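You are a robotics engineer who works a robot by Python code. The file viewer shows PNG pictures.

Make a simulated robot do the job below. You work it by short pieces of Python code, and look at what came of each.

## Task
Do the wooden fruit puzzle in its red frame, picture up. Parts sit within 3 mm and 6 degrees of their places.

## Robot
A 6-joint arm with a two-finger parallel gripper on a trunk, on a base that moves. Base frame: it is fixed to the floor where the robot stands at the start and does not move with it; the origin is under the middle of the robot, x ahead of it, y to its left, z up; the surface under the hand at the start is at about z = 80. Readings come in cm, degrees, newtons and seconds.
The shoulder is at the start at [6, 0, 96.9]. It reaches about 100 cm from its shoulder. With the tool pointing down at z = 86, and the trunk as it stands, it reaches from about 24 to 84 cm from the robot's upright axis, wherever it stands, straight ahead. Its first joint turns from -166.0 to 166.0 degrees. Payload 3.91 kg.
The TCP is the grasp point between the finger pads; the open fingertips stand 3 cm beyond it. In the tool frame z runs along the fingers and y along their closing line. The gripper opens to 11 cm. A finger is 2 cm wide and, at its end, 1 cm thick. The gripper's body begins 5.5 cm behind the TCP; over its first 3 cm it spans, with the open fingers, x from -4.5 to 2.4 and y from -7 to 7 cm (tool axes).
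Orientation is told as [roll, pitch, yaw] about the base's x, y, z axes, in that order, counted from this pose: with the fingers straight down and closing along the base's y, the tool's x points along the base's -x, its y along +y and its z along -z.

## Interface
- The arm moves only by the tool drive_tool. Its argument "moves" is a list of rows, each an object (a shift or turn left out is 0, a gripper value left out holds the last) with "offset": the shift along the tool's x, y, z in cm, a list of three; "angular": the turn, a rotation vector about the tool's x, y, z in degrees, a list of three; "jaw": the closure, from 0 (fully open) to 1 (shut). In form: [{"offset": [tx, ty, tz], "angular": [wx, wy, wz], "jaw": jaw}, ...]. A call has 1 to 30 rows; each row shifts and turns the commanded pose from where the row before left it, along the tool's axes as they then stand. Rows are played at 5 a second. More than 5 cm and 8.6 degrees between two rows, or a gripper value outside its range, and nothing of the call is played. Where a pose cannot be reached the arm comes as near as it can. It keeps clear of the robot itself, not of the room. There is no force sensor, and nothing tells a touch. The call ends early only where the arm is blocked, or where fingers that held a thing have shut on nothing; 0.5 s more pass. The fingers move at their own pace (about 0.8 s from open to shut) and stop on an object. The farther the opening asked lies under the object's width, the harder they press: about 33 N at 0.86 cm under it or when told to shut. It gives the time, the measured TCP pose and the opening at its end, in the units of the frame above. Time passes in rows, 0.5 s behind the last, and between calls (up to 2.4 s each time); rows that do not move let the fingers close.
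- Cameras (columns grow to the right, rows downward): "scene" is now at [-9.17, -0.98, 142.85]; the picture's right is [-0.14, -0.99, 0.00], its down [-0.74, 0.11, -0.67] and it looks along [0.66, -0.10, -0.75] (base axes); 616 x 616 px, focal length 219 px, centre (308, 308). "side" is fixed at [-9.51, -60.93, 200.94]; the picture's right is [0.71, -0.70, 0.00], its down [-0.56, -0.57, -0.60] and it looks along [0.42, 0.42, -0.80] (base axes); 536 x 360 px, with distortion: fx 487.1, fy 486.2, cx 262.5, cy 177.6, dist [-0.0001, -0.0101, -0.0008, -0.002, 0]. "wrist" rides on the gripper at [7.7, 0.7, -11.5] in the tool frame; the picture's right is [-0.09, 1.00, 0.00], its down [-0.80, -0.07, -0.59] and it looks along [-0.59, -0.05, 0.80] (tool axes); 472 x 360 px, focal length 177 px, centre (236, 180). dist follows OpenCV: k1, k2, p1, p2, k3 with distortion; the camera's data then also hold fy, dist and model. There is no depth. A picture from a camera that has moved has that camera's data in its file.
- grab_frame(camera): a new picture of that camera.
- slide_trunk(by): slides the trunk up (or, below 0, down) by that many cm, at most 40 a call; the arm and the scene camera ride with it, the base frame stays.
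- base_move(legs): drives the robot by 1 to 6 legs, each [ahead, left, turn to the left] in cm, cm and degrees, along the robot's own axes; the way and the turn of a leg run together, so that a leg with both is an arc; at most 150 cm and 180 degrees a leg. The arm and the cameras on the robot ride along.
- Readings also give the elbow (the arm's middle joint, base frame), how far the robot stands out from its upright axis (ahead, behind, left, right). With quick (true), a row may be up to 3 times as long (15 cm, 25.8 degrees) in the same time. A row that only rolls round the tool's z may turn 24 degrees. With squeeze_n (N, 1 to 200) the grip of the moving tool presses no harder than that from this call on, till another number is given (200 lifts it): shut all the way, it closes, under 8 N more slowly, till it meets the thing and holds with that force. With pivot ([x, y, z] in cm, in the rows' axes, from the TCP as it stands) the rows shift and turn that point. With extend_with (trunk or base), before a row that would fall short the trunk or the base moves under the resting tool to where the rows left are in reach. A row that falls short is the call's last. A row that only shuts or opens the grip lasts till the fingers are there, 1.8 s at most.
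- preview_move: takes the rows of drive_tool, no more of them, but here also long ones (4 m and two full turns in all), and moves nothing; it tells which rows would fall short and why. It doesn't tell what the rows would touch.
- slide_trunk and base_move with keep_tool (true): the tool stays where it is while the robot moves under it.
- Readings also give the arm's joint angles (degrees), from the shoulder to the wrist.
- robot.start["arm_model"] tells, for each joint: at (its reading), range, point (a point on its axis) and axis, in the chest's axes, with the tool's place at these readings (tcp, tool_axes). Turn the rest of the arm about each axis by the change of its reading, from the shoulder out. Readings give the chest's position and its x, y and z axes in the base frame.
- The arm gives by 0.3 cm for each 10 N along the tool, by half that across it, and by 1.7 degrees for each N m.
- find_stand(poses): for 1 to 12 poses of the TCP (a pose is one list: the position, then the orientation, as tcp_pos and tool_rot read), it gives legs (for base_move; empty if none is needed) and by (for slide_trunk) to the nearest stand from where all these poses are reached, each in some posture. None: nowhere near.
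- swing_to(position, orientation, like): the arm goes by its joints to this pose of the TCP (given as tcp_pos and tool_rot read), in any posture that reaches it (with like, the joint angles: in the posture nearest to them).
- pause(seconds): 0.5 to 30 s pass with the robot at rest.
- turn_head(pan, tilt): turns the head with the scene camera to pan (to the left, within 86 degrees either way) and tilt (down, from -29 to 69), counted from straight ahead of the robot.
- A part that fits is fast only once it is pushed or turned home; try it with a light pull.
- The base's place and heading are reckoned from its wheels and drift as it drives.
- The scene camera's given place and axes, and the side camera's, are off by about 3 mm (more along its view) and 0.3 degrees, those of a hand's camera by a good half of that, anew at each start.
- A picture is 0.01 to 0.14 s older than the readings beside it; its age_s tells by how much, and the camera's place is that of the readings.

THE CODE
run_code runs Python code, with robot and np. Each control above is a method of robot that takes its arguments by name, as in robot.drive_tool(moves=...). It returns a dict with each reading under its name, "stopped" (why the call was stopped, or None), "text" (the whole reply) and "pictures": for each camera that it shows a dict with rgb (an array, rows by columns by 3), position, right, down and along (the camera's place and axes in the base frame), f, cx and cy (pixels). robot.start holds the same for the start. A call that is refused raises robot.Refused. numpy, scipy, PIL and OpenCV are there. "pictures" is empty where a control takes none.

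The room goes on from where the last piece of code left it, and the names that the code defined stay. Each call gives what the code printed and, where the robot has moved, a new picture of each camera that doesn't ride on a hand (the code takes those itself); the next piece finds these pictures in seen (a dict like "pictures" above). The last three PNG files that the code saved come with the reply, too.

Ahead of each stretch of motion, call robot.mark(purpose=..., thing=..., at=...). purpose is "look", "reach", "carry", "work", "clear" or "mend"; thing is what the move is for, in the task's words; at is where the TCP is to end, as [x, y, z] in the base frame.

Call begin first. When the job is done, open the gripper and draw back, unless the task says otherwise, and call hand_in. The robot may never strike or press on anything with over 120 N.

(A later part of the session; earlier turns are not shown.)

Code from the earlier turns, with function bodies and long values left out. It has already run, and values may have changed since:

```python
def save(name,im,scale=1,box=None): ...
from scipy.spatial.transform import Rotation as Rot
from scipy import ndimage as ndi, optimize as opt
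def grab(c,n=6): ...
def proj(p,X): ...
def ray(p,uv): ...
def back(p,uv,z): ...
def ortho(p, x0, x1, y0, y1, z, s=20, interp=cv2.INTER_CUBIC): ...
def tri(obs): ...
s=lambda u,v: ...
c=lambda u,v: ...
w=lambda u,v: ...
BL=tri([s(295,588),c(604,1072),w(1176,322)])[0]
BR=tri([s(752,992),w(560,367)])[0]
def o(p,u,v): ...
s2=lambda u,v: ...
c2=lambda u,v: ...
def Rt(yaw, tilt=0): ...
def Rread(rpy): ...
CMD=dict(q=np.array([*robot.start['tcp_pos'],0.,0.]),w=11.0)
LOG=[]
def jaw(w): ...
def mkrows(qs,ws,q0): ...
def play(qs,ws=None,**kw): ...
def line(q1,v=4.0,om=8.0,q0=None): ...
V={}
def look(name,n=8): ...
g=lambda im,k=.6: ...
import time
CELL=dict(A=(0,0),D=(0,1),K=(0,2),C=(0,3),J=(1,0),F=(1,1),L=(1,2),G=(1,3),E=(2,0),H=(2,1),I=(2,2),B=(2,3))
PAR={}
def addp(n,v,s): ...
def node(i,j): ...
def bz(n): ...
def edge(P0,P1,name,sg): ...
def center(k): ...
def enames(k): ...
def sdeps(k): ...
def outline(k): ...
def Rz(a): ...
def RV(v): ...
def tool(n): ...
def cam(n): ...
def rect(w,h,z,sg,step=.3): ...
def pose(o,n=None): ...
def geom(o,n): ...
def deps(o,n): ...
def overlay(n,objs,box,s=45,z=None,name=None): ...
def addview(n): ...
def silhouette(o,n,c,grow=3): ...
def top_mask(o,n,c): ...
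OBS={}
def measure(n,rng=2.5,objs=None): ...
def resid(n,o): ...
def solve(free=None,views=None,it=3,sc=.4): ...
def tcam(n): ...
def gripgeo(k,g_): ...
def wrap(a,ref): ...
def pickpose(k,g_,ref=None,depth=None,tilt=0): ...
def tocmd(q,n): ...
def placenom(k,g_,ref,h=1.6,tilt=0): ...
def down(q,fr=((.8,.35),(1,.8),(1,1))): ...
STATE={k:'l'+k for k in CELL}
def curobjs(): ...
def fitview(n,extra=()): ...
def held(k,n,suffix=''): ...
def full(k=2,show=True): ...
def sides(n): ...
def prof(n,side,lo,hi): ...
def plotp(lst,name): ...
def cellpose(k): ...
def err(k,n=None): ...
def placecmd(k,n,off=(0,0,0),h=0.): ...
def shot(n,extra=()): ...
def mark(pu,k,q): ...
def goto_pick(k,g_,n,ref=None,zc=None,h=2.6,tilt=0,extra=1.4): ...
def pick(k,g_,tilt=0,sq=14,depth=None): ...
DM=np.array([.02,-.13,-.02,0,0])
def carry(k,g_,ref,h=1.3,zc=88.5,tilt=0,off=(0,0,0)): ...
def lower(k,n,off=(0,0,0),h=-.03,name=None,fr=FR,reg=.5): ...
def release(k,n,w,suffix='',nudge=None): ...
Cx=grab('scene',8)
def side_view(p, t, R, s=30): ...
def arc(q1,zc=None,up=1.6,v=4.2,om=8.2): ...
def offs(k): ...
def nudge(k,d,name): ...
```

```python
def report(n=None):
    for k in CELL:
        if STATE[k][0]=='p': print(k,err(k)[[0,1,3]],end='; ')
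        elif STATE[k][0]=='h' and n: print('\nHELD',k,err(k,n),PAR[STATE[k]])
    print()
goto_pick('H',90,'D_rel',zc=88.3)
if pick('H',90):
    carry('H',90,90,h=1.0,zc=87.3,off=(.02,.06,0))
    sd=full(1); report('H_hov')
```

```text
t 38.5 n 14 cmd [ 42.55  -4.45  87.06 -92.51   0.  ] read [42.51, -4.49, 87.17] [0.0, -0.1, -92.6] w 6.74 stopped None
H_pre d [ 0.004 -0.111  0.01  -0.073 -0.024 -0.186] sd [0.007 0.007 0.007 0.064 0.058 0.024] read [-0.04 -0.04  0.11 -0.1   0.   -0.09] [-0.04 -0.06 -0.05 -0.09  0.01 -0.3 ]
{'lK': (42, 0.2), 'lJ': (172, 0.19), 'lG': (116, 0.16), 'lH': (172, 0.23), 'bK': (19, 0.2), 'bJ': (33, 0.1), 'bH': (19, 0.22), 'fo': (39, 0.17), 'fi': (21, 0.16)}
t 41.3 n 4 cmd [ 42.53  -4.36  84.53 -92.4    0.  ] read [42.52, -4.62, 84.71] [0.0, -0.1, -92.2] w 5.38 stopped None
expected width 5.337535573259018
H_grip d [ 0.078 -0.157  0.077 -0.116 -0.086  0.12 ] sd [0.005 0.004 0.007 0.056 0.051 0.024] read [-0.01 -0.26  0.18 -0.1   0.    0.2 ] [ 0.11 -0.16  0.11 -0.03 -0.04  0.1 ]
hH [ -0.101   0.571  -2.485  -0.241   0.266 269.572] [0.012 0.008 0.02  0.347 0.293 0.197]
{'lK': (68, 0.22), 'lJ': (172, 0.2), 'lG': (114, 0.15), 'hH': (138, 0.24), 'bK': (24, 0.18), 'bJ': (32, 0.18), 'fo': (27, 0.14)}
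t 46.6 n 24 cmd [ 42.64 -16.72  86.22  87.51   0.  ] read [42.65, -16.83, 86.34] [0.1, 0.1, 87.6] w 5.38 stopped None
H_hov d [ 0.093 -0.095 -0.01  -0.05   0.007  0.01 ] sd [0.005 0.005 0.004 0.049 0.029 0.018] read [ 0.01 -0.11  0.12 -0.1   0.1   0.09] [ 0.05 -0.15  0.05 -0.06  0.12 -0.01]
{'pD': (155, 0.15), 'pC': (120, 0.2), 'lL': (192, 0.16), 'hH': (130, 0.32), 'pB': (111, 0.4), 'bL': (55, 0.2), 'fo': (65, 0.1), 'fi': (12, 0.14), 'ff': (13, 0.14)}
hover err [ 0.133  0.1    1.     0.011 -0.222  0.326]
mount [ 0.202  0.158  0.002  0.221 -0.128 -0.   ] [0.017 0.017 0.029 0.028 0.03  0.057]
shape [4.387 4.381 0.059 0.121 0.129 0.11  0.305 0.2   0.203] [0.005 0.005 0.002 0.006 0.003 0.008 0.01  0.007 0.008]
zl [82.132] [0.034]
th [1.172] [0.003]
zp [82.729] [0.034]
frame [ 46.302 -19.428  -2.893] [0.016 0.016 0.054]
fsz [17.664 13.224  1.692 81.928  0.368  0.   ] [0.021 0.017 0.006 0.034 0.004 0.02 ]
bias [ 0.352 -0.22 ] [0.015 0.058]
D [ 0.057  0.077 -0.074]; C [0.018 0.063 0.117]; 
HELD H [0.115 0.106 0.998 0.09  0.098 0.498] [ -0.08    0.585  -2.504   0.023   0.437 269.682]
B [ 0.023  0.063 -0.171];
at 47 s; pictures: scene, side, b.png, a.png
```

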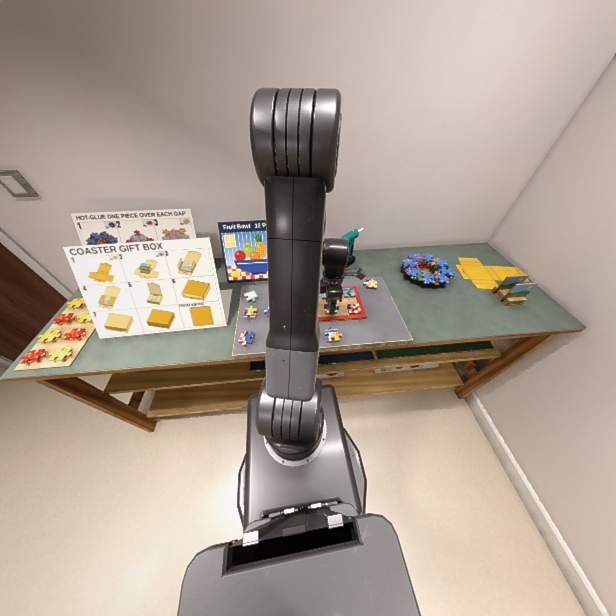

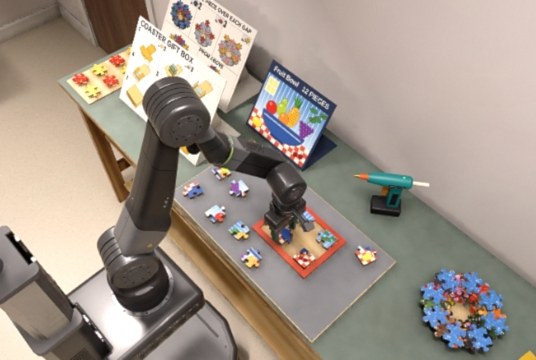

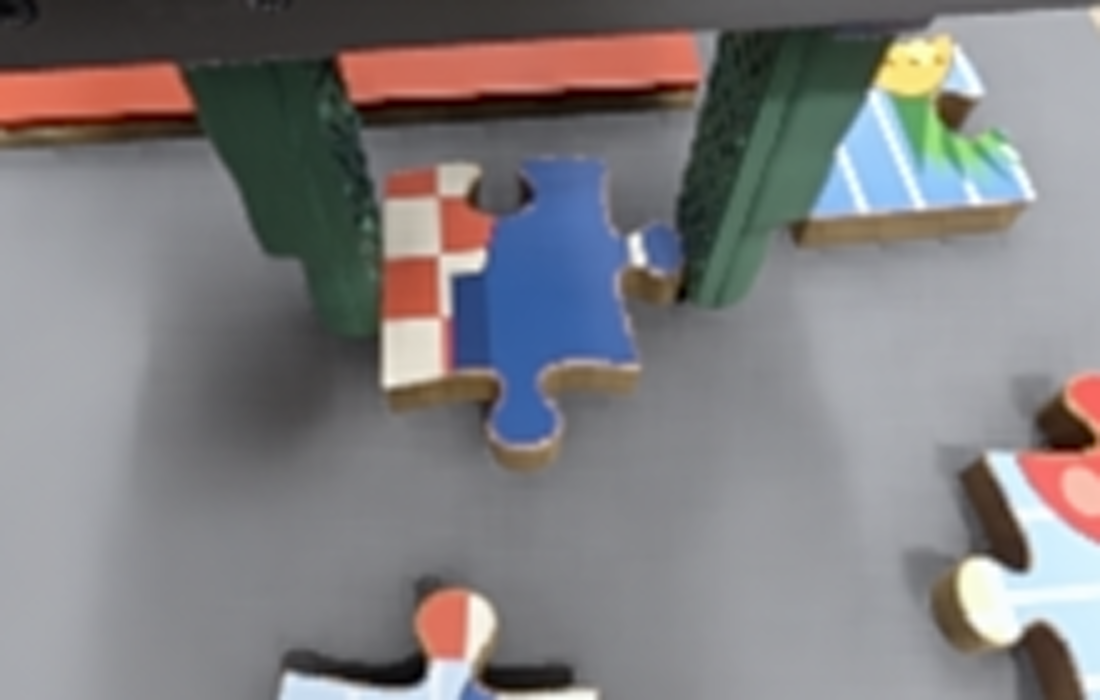

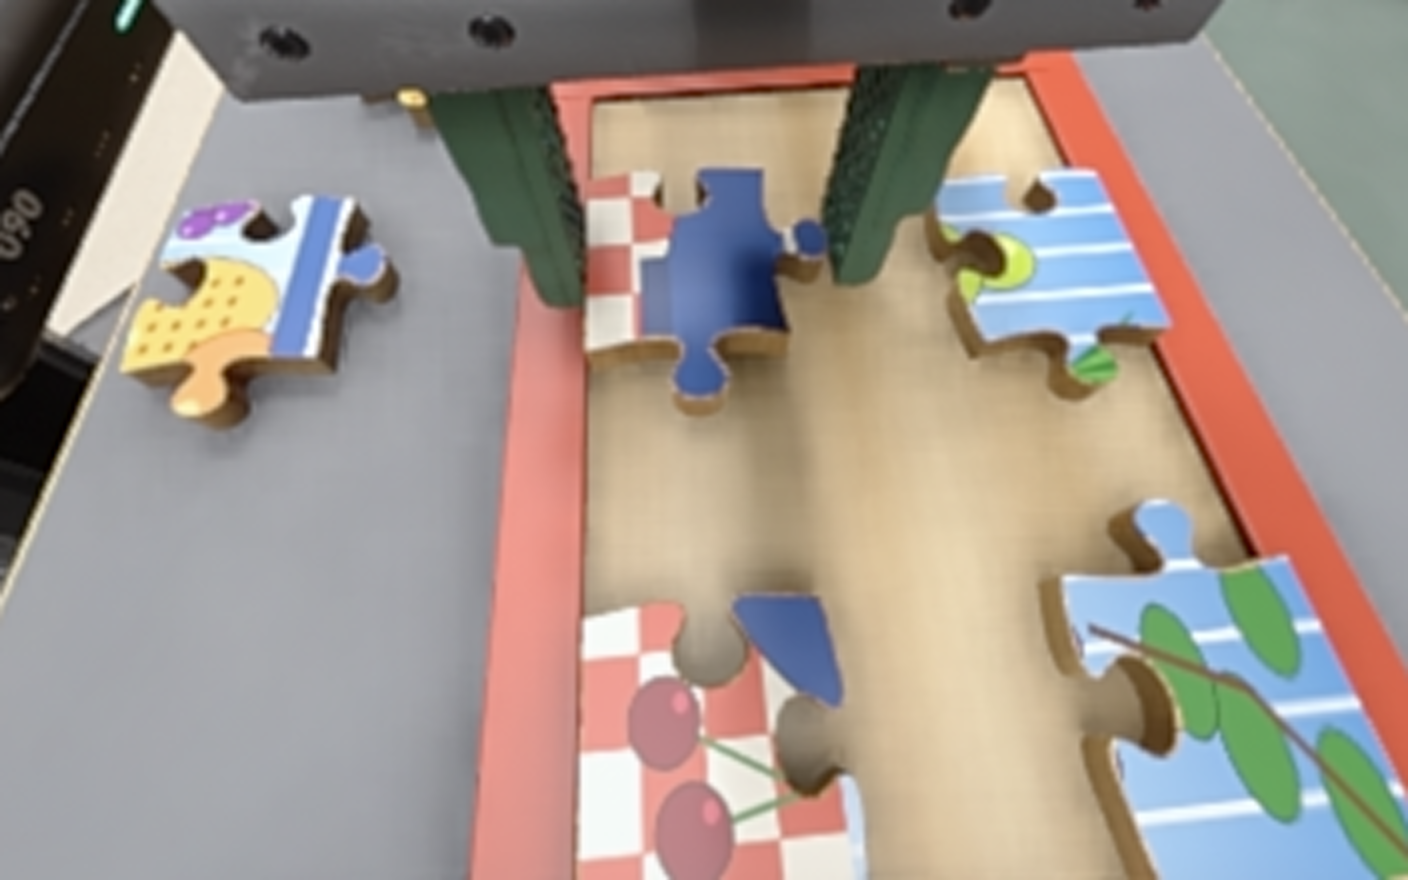

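```python
_measure0=measure
def measure(n,rng=2.5,objs=None):
    _measure0(n,rng,objs); p=V[n]; c=cam(n); L=p['rgb'].mean(2)
    for o in (objs or p['objs']):
        if (n,o) not in OBS: continue
        ob=OBS[(n,o)]; X,N=geom(o,n); X=X[ob['idx']]; N=N[ob['idx']]
        li,lo=[ndi.map_coordinates(L,(ob['uv']+s_*ob['nn']-.5).T[::-1],order=1,mode='nearest') for s_ in(-1.3,1.3)]
        facing=((c['position']-X)*N).sum(1)/(c['position'][2]-X[:,2]); pxcm=np.abs(((proj(c,X+.01*N)-proj(c,X))*ob['nn']).sum(1))*100
        wall=np.clip(facing*pxcm*1.17/1.5,0,1); top=float(o[0] in 'lph')
        ob['F']=np.c_[top*wall,top*(1-wall),(li-lo)/(li+lo+10),np.full(len(li),float(o in('fi','ff')))]
def resid(n,o):
    ob=OBS[(n,o)]; X,_=geom(o,n)
    return ((proj(cam(n),X[ob['idx']])-ob['uv'])*ob['nn']).sum(1)+ob['F']@PAR['bias']
addp('bias',[.2,.2,0,0],[.3,.3,.5,.2])
t0=time.time(); sd=full(3); report('H_hov'); print(time.time()-t0)
AM=robot.start['arm_model']; JI=[0,1,3,4,5,6]
def fk(j):
    R=np.eye(3); t=np.zeros(3)
    for a,i in zip(j,JI):
        ax=np.array(AM['axis'][i]); Ri=RV(ax/np.linalg.norm(ax)*(a-AM['at'][i])); pt=np.array(AM['point'][i]); t=t+R@(pt-Ri@pt); R=R@Ri
    return R@AM['tcp']+t+[0.05,.04,96.92],R@Rot.from_matrix(np.array(AM['tool_axes']).T).as_matrix()
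def jac(j):
    t0,Ra=fk(j); J=[]
    for i in range(6):
        j2=np.array(j,float); j2[i]+=1e-3; t,R=fk(j2); J.append(np.r_[t-t0,Rot.from_matrix(R@Ra.T).as_rotvec(degrees=True)]/1e-3)
    return np.array(J).T
def ik(q,j):
    j=np.array(j,float)
    for _ in range(6):
        t,R=fk(j); j+=np.linalg.solve(jac(j),np.r_[q[:3]-t,Rot.from_matrix(Rt(*q[3:])@R.T).as_rotvec(degrees=True)])
    return j
dm=np.mean([PAR['v'+n] for n in V],0); print(dm); dm[3:]=0; prev=None
for n in V:
    jr=np.array(V[n]['read']['joint angles'])[JI]; j=ik(V[n]['cmd'],jr)
    print(f'{n:7s}',np.linalg.solve(jac(j),PAR['v'+n]-dm).round(2),'dj',None if prev is None else (j-prev).round(2)); prev=j
```

```text
mount [ 0.199  0.159  0.003  0.228 -0.115  0.   ] [0.017 0.017 0.029 0.028 0.03  0.057]
shape [4.393 4.387 0.06  0.124 0.131 0.111 0.305 0.201 0.207] [0.005 0.005 0.002 0.006 0.003 0.008 0.01  0.007 0.008]
zl [82.141] [0.034]
th [1.206] [0.004]
zp [82.743] [0.034]
frame [ 46.3   -19.431  -2.89 ] [0.016 0.016 0.054]
fsz [17.677 13.252  1.669 81.942  0.422  0.   ] [0.021 0.017 0.006 0.034 0.005 0.02 ]
bias [ 0.199  0.149  0.464 -0.139] [0.022 0.024 0.03  0.055]
D [ 0.054  0.076 -0.137]; C [0.02  0.067 0.136]; 
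HELD H [0.112 0.114 1.001 0.242 0.091 0.368] [ -0.077   0.588  -2.491  -0.011   0.286 269.828]
B [ 0.024  0.072 -0.209]; 
16.936724185943604
[-0.002 -0.122  0.018  0.022  0.05  -0.024]
w0      [-0.02  0.19 -0.12  0.05  0.05  0.07] dj None
w1      [ 0.07 -0.    0.07  0.18 -0.03 -0.26] dj [ 31.9   -1.82  15.56  -0.03 -13.77 -31.89]
B_pre   [ 0.09  0.03  0.01 -0.1  -0.04 -0.14] dj [  9.05  19.58  -8.27  -0.01 -11.32  -8.04]
B_grip  [ 0.13 -0.06 -0.09  0.11  0.18 -0.28] dj [-0.    3.53  1.   -0.   -4.53  2.54]
B_hov   [ 0.02  0.    0.08 -0.22 -0.12  0.27] dj [38.95 -6.76  8.9  -0.01 -2.17 50.56]
B_set   [-0.04  0.    0.05 -0.22 -0.07  0.39] dj [-0.03  1.25  0.35 -0.   -1.6  -0.05]
B_rel   [-0.08  0.04  0.17 -0.19 -0.23  0.43] dj [-0.  0.  0.  0. -0.  0.]
C_pre   [ 0.03 -0.01 -0.08  0.24  0.13 -0.23] dj [-29.27   2.6   -9.74   0.01   7.17  27.67]
C_grip  [ 0.08 -0.01 -0.05  0.16  0.09 -0.2 ] dj [-0.    2.7   0.99 -0.   -3.7   0.48]
C_hov   [-0.01  0.09  0.03 -0.19 -0.03 -0.07] dj [ 25.4    0.57  -5.     0.     4.4  -24.34]
C_set   [-0.04  0.03  0.06 -0.26  0.02  0.47] dj [-0.1   0.99  0.31 -0.   -1.3   0.16]
C_rel   [-0.09  0.04  0.01 -0.24  0.15  0.19] dj [-0.    0.03 -0.07  0.    0.03 -0.2 ]
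D_pre   [ 0.02  0.12 -0.19 -0.    0.18 -0.17] dj [ -6.61   2.89 -10.     0.01   7.12 -79.11]
D_grip  [ 0.06 -0.02  0.    0.22  0.03 -0.28] dj [-0.01  2.16  1.06 -0.   -3.22  0.06]
D_hov   [ 0.05 -0.06 -0.13  0.31  0.19 -0.08] dj [ -2.52  -8.79  13.96  -0.    -5.17 178.53]
D_set   [-0.03 -0.03 -0.05  0.24  0.13 -0.07] dj [ 0.02  1.09  0.43 -0.   -1.52 -0.08]
D_set2  [ 0.1  -0.08  0.    0.31  0.07 -0.22] dj [ 0.08  0.04 -0.08  0.    0.04 -0.08]
D_rel   [-0.01 -0.06 -0.11  0.26  0.26 -0.09] dj [-0.04  0.02 -0.03  0.    0.02  0.04]
H_pre   [-0.04 -0.01  0.01 -0.06  0.01  0.28] dj [-17.13 -12.78  19.13  -0.    -6.33 -73.38]
H_grip  [ 0.02 -0.05 -0.1  -0.1   0.11 -0.03] dj [-0.14  3.41  1.09 -0.01 -4.5   0.05]
H_hov   [-0.08  0.11 -0.15 -0.15  0.1   0.18] dj [  18.61    0.77   -6.38    0.      5.6  -198.54]
at 47 s; pictures: none, as the robot has not moved
```

```python
DM[:3]=dm[:3]
lower('H','H_hov',(.035,.065,0),reg=.7)
```

```text
t 47.8 n 4 cmd [ 42.63 -16.77  85.19  87.28   0.  ] read [42.78, -16.91, 85.25] [0.0, 0.0, 87.5] w 5.38 stopped None
H_set d [ 0.177 -0.129  0.028 -0.068  0.056  0.154] sd [0.004 0.003 0.004 0.043 0.025 0.016] read [ 0.15 -0.14  0.06  0.    0.    0.22] [ 0.28 -0.22 -0.04 -0.21 -0.01  0.04]
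{'pD': (152, 0.18), 'pC': (119, 0.17), 'lL': (192, 0.11), 'hH': (133, 0.19), 'pB': (111, 0.28), 'bL': (50, 0.16), 'fo': (62, 0.14), 'fi': (16, 0.06), 'ff': (17, 0.12)}
set err [ 0.188  0.067 -0.018  0.148  0.058  0.354]
at 48 s; pictures: scene, side, a.png
```

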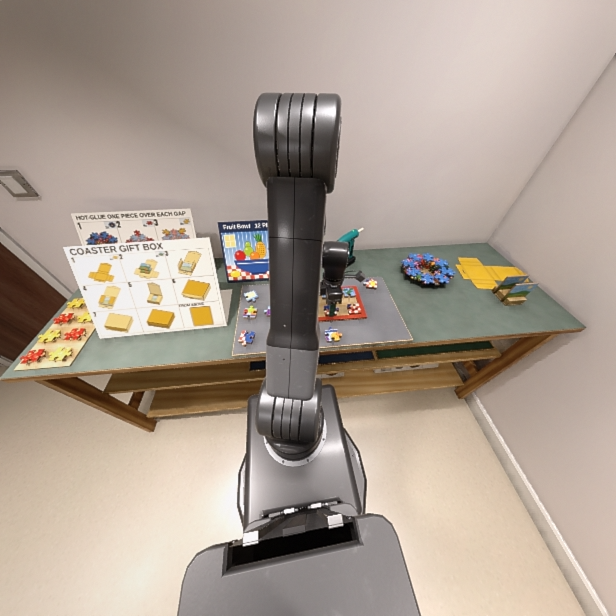

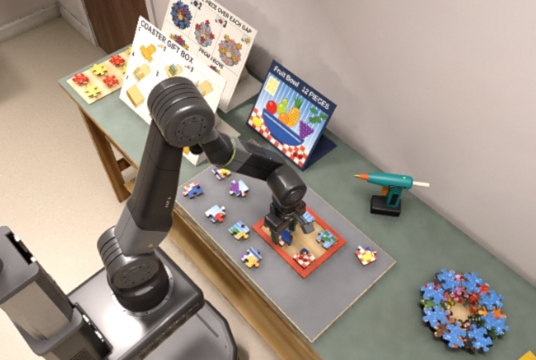

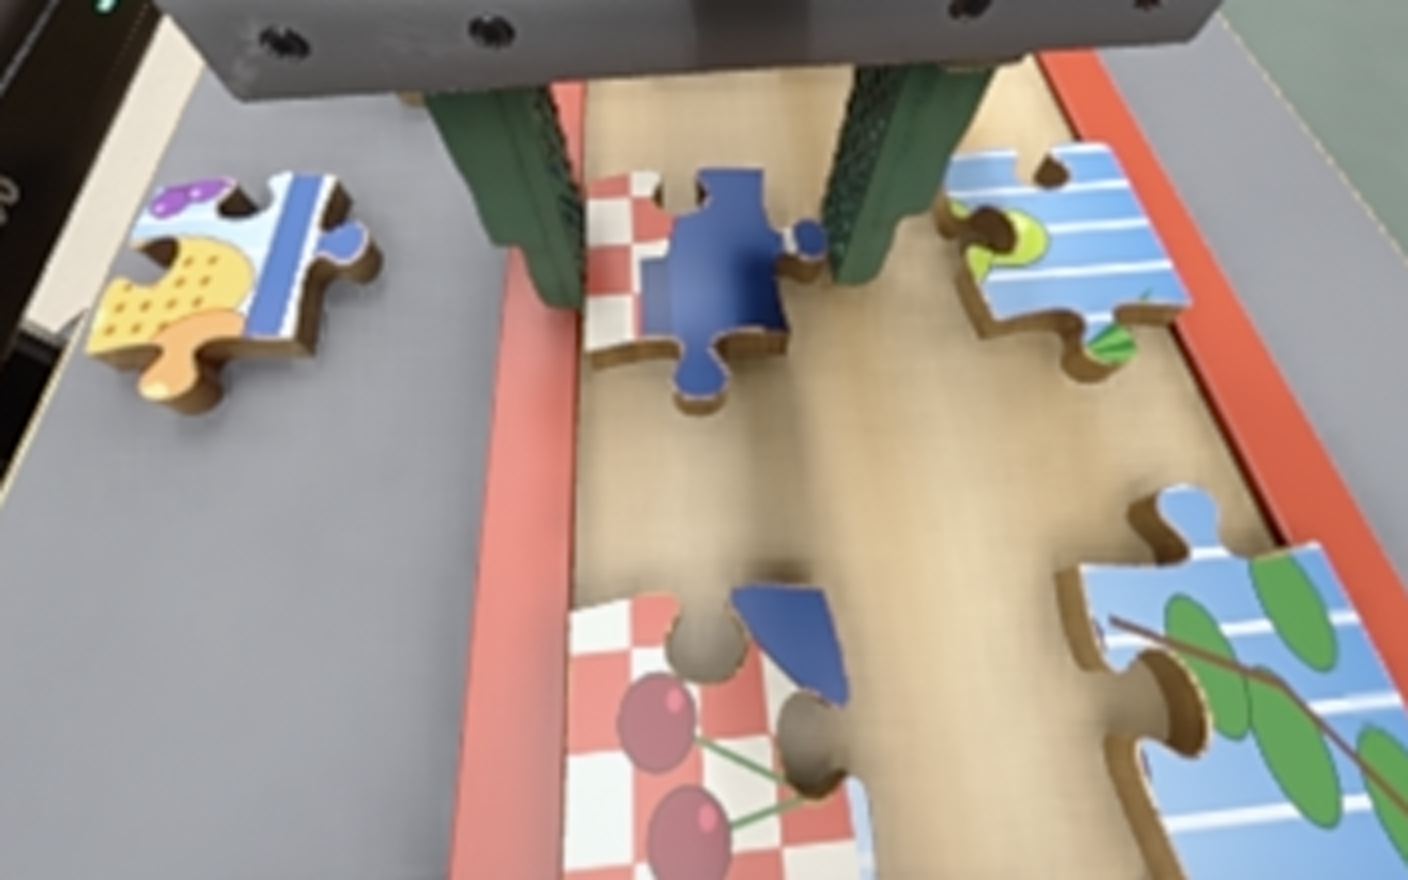

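```python
nudge('H',(-.125,0,0.02,-.05),'H_set2')
for q,r_ in LOG: print(r_['time'],r_['chest position'],r_['robot x, y, heading'],np.array(r_['chest axes'])[2],r_['trunk travel left (down, up)'],(np.array(r_['joint angles'])[JI]-ik(q,np.array(r_['joint angles'])[JI])).round(2))
```

```text
t 48.2 n 1 cmd [ 42.5  -16.76  85.21  87.23   0.  ] read [42.7, -16.98, 85.37] [0.0, 0.0, 87.5] w 5.38 stopped None
H_set2 d [ 0.189 -0.151  0.001 -0.079  0.042  0.215] sd [0.004 0.003 0.004 0.042 0.024 0.016] read [ 0.2  -0.22  0.16  0.    0.    0.27] [ 0.17 -0.27 -0.08 -0.12  0.13  0.19]
{'pD': (154, 0.18), 'pC': (120, 0.17), 'lL': (192, 0.12), 'hH': (131, 0.17), 'pB': (111, 0.25), 'bL': (55, 0.18), 'fo': (62, 0.1), 'fi': (17, 0.09), 'ff': (18, 0.1)}
err [ 0.077  0.044 -0.025  0.159  0.044  0.365]
2.1 [0.01, 0.0, 96.88] [-0.05, 0.2, 0.0] [0.001 0.    1.   ] [-38.4, 15.6] [ 0.32 -0.3   0.12  0.15  0.14 -0.54]
4.2 [0.1, 0.11, 97.0] [-0.05, 0.2, 0.0] [0.001 0.    1.   ] [-38.4, 15.6] [ 0.27 -0.28  0.19 -0.14 -0.03 -0.4 ]
6.8 [0.1, 0.11, 97.01] [-0.05, 0.2, 0.0] [0.001 0.    1.   ] [-38.4, 15.6] [ 0.37 -0.32  0.1   0.16  0.2  -0.54]
10.2 [0.03, -0.11, 96.86] [-0.05, 0.2, 0.0] [ 0.001 -0.001  1.   ] [-38.4, 15.6] [ 0.23 -0.15 -0.   -0.13  0.07 -0.  ]
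11.2 [0.03, -0.11, 96.87] [-0.05, 0.2, 0.0] [ 0.001 -0.001  1.   ] [-38.4, 15.6] [ 0.16 -0.11  0.05 -0.12  0.08  0.05]
12.0 [0.03, -0.11, 96.86] [-0.05, 0.2, 0.0] [ 0.001 -0.001  1.   ] [-38.4, 15.6] [ 0.16 -0.11  0.15 -0.12 -0.12  0.15]
14.7 [0.17, 0.05, 96.99] [-0.05, 0.2, 0.0] [0.001 0.    1.   ] [-38.4, 15.6] [ 0.23 -0.21 -0.01  0.17  0.21 -0.42]
16.9 [0.17, 0.05, 96.99] [-0.05, 0.2, 0.0] [0.001 0.    1.   ] [-38.4, 15.6] [ 0.24 -0.22  0.    0.17  0.2  -0.4 ]
19.0 [0.13, -0.04, 96.95] [-0.05, 0.2, 0.0] [ 0.001 -0.001  1.   ] [-38.4, 15.6] [ 0.14 -0.18 -0.   -0.13  0.1  -0.36]
20.8 [0.14, -0.04, 96.95] [-0.05, 0.2, 0.0] [ 0.001 -0.001  1.   ] [-38.4, 15.6] [ 0.13 -0.18  0.09 -0.13  0.2   0.18]
21.7 [0.13, -0.04, 96.95] [-0.05, 0.2, 0.0] [ 0.001 -0.001  1.   ] [-38.4, 15.6] [ 0.13 -0.11 -0.04 -0.13  0.36 -0.13]
24.8 [0.16, -0.03, 96.95] [-0.05, 0.2, 0.0] [ 0.001 -0.001  1.   ] [-38.4, 15.6] [ 0.14 -0.1  -0.05 -0.04  0.25 -0.32]
27.1 [0.16, -0.02, 96.95] [-0.05, 0.2, 0.0] [ 0.002 -0.001  1.   ] [-38.4, 15.6] [ 0.25 -0.26  0.09  0.17  0.07 -0.38]
32.3 [0.14, -0.01, 96.95] [-0.05, 0.2, 0.0] [ 0.001 -0.001  1.   ] [-38.4, 15.6] [ 0.27 -0.27 -0.17  0.37  0.35 -0.41]
33.3 [0.13, -0.01, 96.95] [-0.05, 0.2, 0.0] [ 0.001 -0.001  1.   ] [-38.4, 15.6] [ 0.25 -0.26 -0.1   0.27  0.27 -0.43]
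33.9 [0.13, -0.01, 96.95] [-0.05, 0.2, 0.0] [ 0.001 -0.001  1.   ] [-38.4, 15.6] [ 0.37 -0.3  -0.03  0.37  0.33 -0.55]
35.2 [0.13, -0.01, 96.95] [-0.05, 0.2, 0.0] [ 0.001 -0.001  1.   ] [-38.4, 15.6] [ 0.21 -0.22 -0.09  0.37  0.42 -0.49]
38.5 [0.21, -0.03, 96.77] [-0.05, 0.2, 0.0] [0.001 0.    1.   ] [-38.4, 15.6] [ 0.25 -0.24 -0.02 -0.02  0.25 -0.01]
41.3 [0.2, -0.03, 96.77] [-0.05, 0.2, 0.0] [0.001 0.    1.   ] [-38.4, 15.6] [ 0.29 -0.24 -0.11 -0.02  0.34 -0.35]
46.6 [0.21, -0.08, 96.77] [-0.05, 0.2, 0.0] [ 0.001 -0.001  1.   ] [-38.4, 15.6] [ 0.17 -0.11 -0.23 -0.02  0.24 -0.22]
47.8 [0.21, -0.07, 96.78] [-0.05, 0.2, 0.0] [ 0.001 -0.     1.   ] [-38.4, 15.6] [ 0.2  -0.   -0.32 -0.02  0.33 -0.38]
48.2 [0.21, -0.07, 96.78] [-0.05, 0.2, 0.0] [ 0.001 -0.     1.   ] [-38.4, 15.6] [ 0.26  0.02 -0.3  -0.02  0.29 -0.49]
at 48 s; pictures: scene, side, a.png
```

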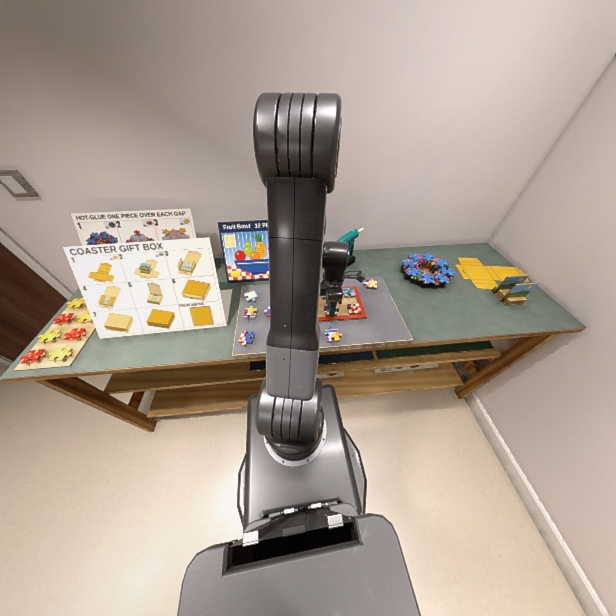

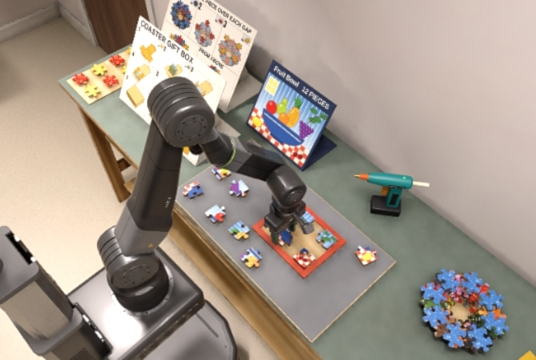

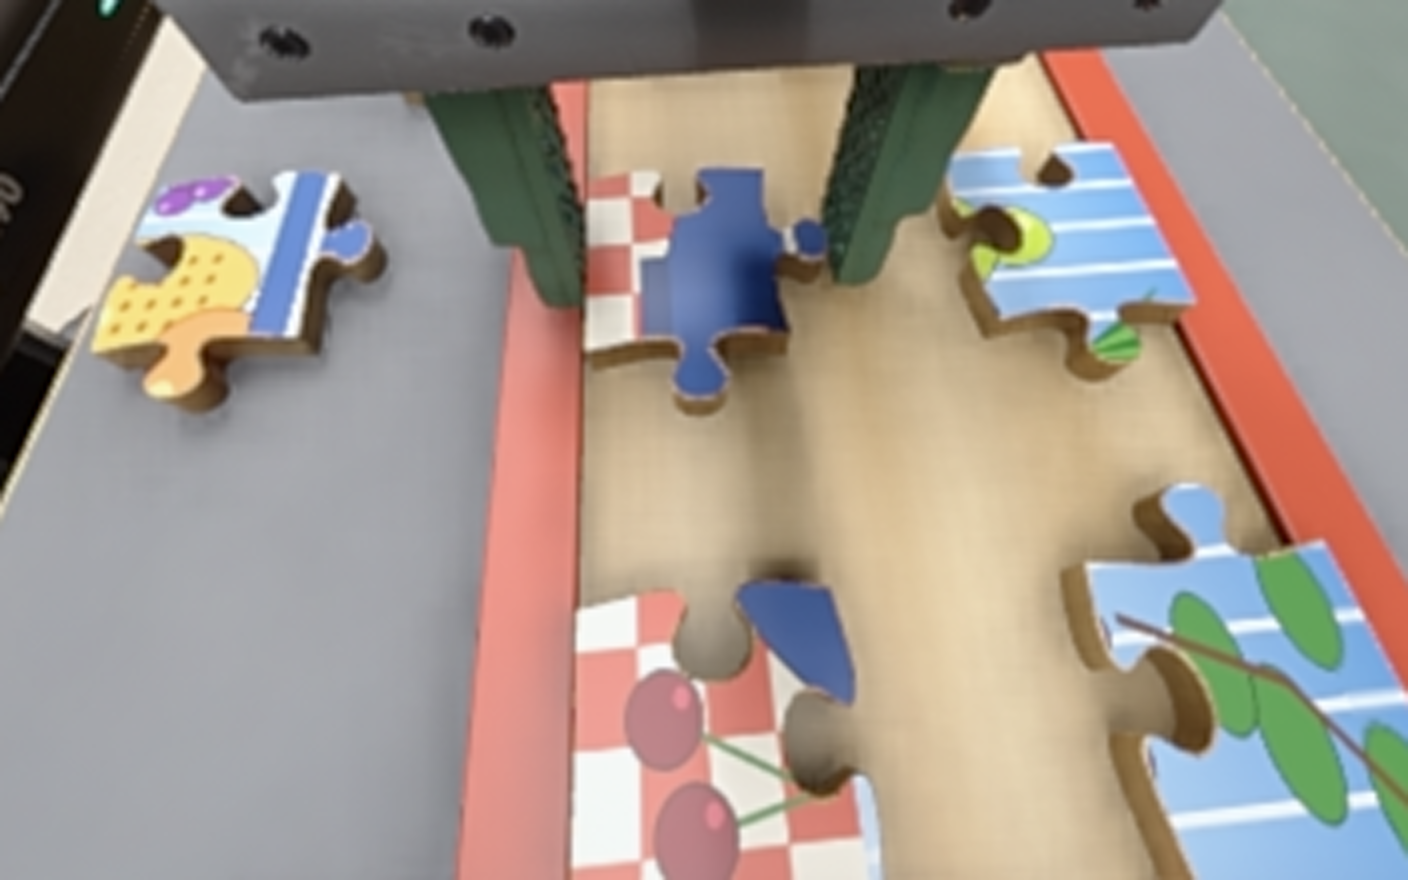

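```python
release('H','H_set2',6.3)
save('b.png',Cx['rgb'],10,(170,200,260,340))
TR=tri([s(935,480),(Cx,np.array([211.8,237.3]))]); print(TR); TR=TR[0]
# sign edge from the hand picture w1
cw=cam('w1'); e1=np.array([472-460/3,360-838/3]); e2=np.array([472-327/3,360-452/3])
nrm=np.cross(ray(cw,e1),ray(cw,e2)); nrm/=np.linalg.norm(nrm); print('off plane',(TR-cw['position'])@nrm,(BR-cw['position'])@nrm)
from scipy.spatial import cKDTree
a_,b_=np.meshgrid(np.linspace(0,1,80),np.linspace(0,1,80)); SIGN=cKDTree(BR+a_.reshape(-1,1)*(TR-BR)+b_.reshape(-1,1)*(BL-BR))
def links(j):
    R=np.eye(3); t=np.zeros(3); out=[]
    for a,i in zip(j,JI):
        ax=np.array(AM['axis'][i]); pt=np.array(AM['point'][i]); out.append((R@pt+t+[0.05,.04,96.92],R@ax))
        Ri=RV(ax/np.linalg.norm(ax)*(a-AM['at'][i])); t=t+R@(pt-Ri@pt); R=R@Ri
    return out
def armpts(q):
    j=ik(q,np.array([-20,30,0,90,0,55,20-q[3]])[JI]); L=links(j); p4,a4=L[3]; p5,a5=L[4]
    wc=p4+a4*((p5-p4)@a4); b=np.cross(a4,a5); fa=[]
    for l in np.linspace(-10.5,4,12):
        for th in np.linspace(0,2*np.pi,24):
            for d in (np.linspace(0,24,13) if l>-4 else [0]): fa.append(wc+a5*l-a4*d+4.5*(np.cos(th)*a4+np.sin(th)*b))
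    R=Rt(*q[3:]); box=lambda xr,yr,zr:np.array([[x,y,z] for x in np.linspace(*xr,7) for y in np.linspace(*yr,7) for z in np.linspace(*zr,7)])@R.T+q[:3]
    return np.array(fa),box((-4.6,2.6),(-5.6,5.6),(-12,-5.5)),box((3,10.7),(-2.2,3.3),(-16,-9.5))
def clear(q): return [round(SIGN.query(x)[0].min(),1) for x in armpts(q)]
for tl in(0,10,15,20): print(tl,clear(pickpose('A',90,0,tilt=tl)[0]),clear(pickpose('A',90,0,tilt=tl)[0]+[0,0,2.6,0,0]))
print('F',clear(pickpose('F',0,0)[0]),'I',clear(pickpose('I',90,0)[0]))
```

```text
t 49.2 n 1 cmd [ 42.5  -16.76  85.21  87.23   0.  ] read [42.53, -16.84, 85.17] [0.0, -0.1, 87.1] w 6.28 stopped None
H_rel d [ 0.11  -0.112 -0.02  -0.015  0.103 -0.139] sd [0.004 0.003 0.004 0.042 0.025 0.016] read [ 0.03 -0.08 -0.04  0.1  -0.   -0.13] [ 0.12 -0.21 -0.07 -0.07  0.16 -0.17]
pH [ 42.08  -16.983  -3.399] [0.007 0.007 0.171]
{'pD': (141, 0.17), 'pC': (120, 0.16), 'lL': (192, 0.12), 'pH': (163, 0.21), 'pB': (110, 0.27), 'bL': (55, 0.18), 'fo': (61, 0.1), 'fi': (15, 0.04), 'ff': (15, 0.09)}
placed H [ 0.058  0.034  0.    -0.509  0.     0.   ]
(array([ 55.71,  19.64, 107.22]), [array([0.5, 1.2]), array([-1.1, -0.8])])
off plane 0.30579860266101155 -0.2736730562683123
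0 [np.float64(0.2), np.float64(3.3), np.float64(5.9)] [np.float64(0.2), np.float64(2.7), np.float64(5.8)]
10 [np.float64(1.9), np.float64(3.2), np.float64(6.7)] [np.float64(3.0), np.float64(2.6), np.float64(6.8)]
15 [np.float64(3.5), np.float64(3.2), np.float64(7.1)] [np.float64(4.6), np.float64(2.5), np.float64(7.3)]
20 [np.float64(5.1), np.float64(3.1), np.float64(7.6)] [np.float64(6.2), np.float64(2.8), np.float64(7.8)]
F [np.float64(5.9), np.float64(2.6), np.float64(6.6)] I [np.float64(14.0), np.float64(6.2), np.float64(14.5)]
at 49 s; pictures: scene, side, a.png, b.png
```

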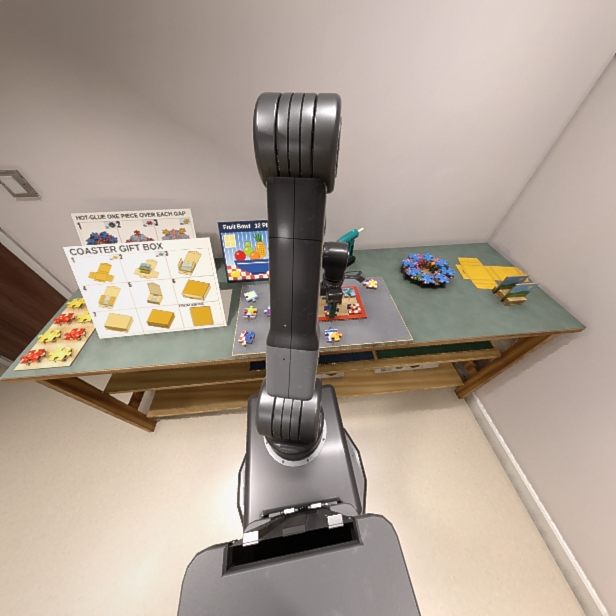

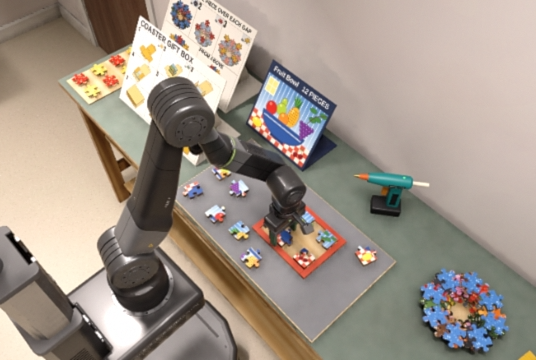

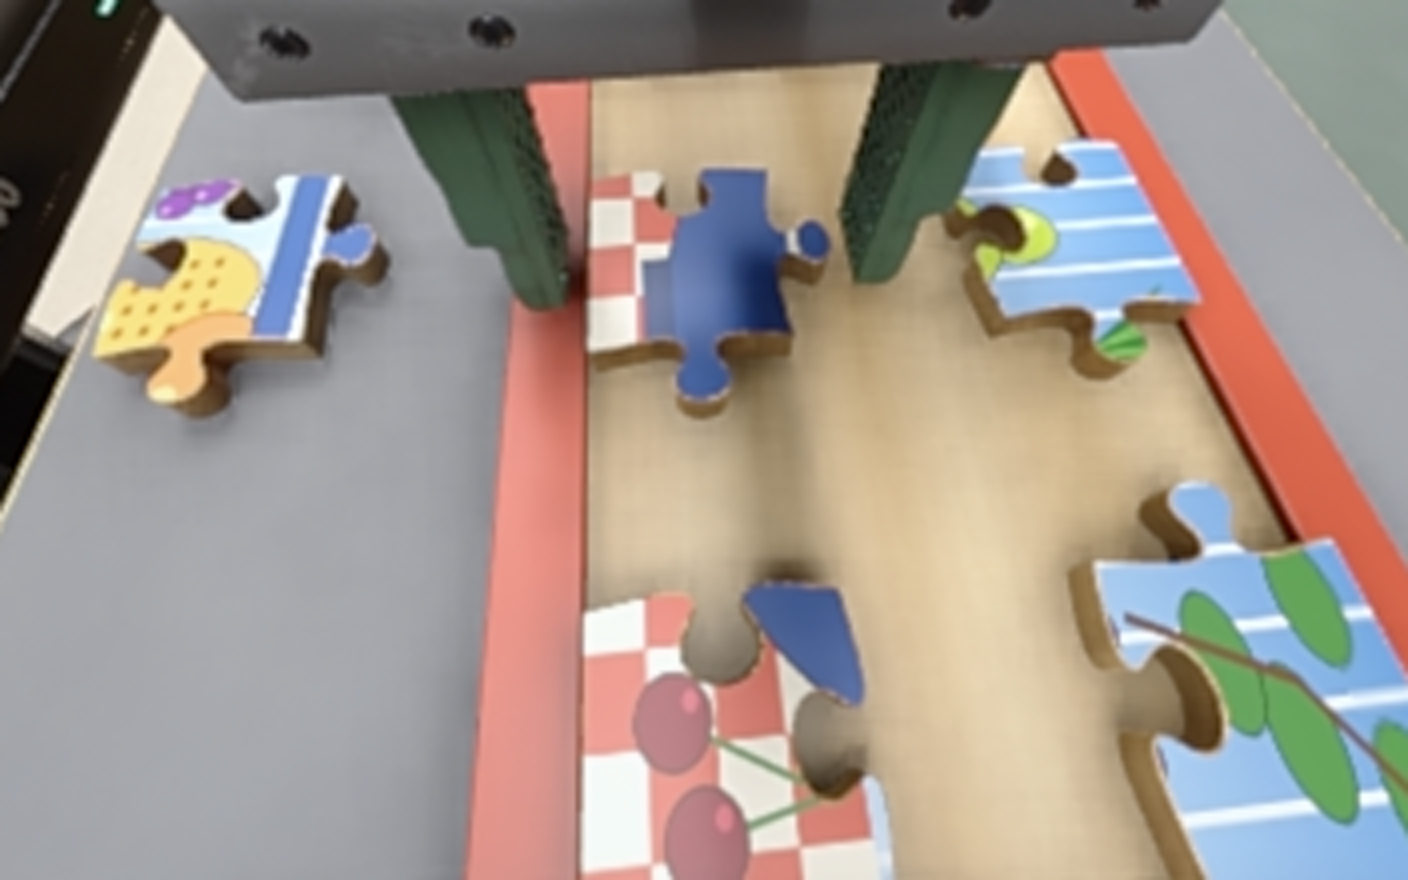

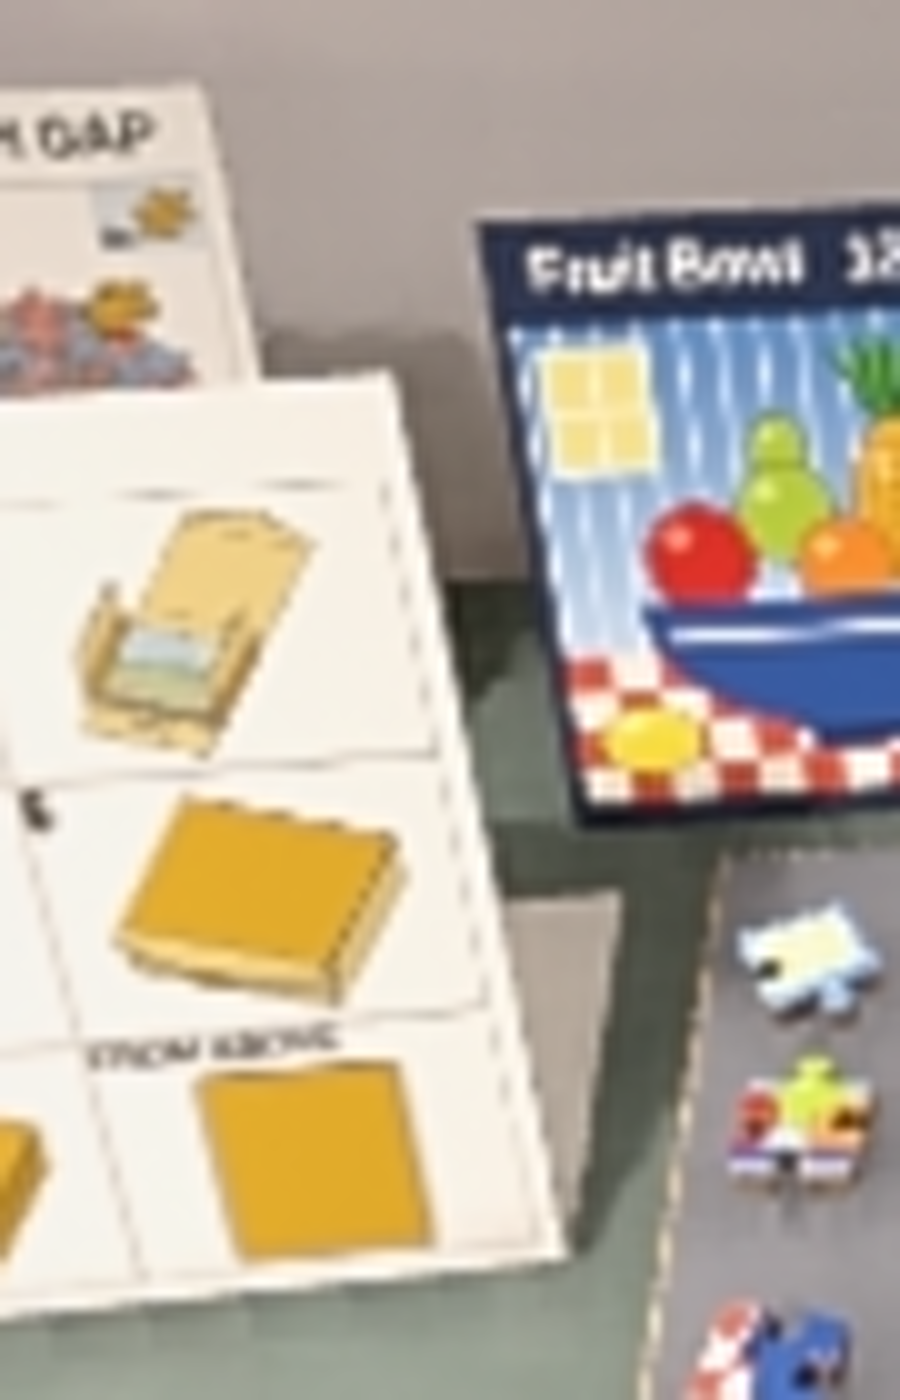

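```python
TR=tri([s(935,480),(Cx,np.array([208.8,237.2]))]); print(TR); TR=TR[0]; BR=BR+[0,-.2,0]
SIGN=cKDTree(BR+a_.reshape(-1,1)*(TR-BR)+b_.reshape(-1,1)*(BL-BR))
def goto_pick(k,g_,ref=None,zc=None,h=2.6,tilt=0,extra=1.4,check=False):
    q,w_=pickpose(k,g_,ref,tilt=tilt); q=q-DM; qm=q.copy(); q[2]+=h
    qs=arc(q,zc); ws=[None]+[w_+extra]*(len(qs)-1)
    if check:
        cl=np.array([clear(x) for x in qs]); print(cl.min(0)); assert cl.min()>2
    mark('reach',k,qm); r=play(qs,ws); shot(k+'_pre')
goto_pick('A',90,zc=89,tilt=12,check=True,h=2.3)
save('b.png',grab('side',6)['rgb'],6,(110,30,310,200))
```

```text
(array([ 56.26,  20.48, 106.75]), [array([0. , 0.1]), array([-0.1, -0. ])])
[4.3 2.8 7.3]
t 52.4 n 11 cmd [53.69 12.02 86.78 20.31 12.  ] read [53.9, 11.78, 86.82] [-0.2, -12.1, 20.5] w 5.88 stopped None
A_pre d [ 0.065 -0.197  0.062 -0.04  -0.058  0.082] sd [0.007 0.008 0.01  0.099 0.079 0.033] read [ 0.21 -0.24  0.04 -0.15 -0.16  0.14] [ 0.16 -0.16 -0.06 -0.06 -0.01  0.03]
{'lA': (147, 0.26), 'lF': (149, 0.16), 'lG': (42, 0.12), 'bA': (25, 0.17), 'bF': (11, 0.31)}
at 52 s; pictures: scene, side, a.png, b.png
```

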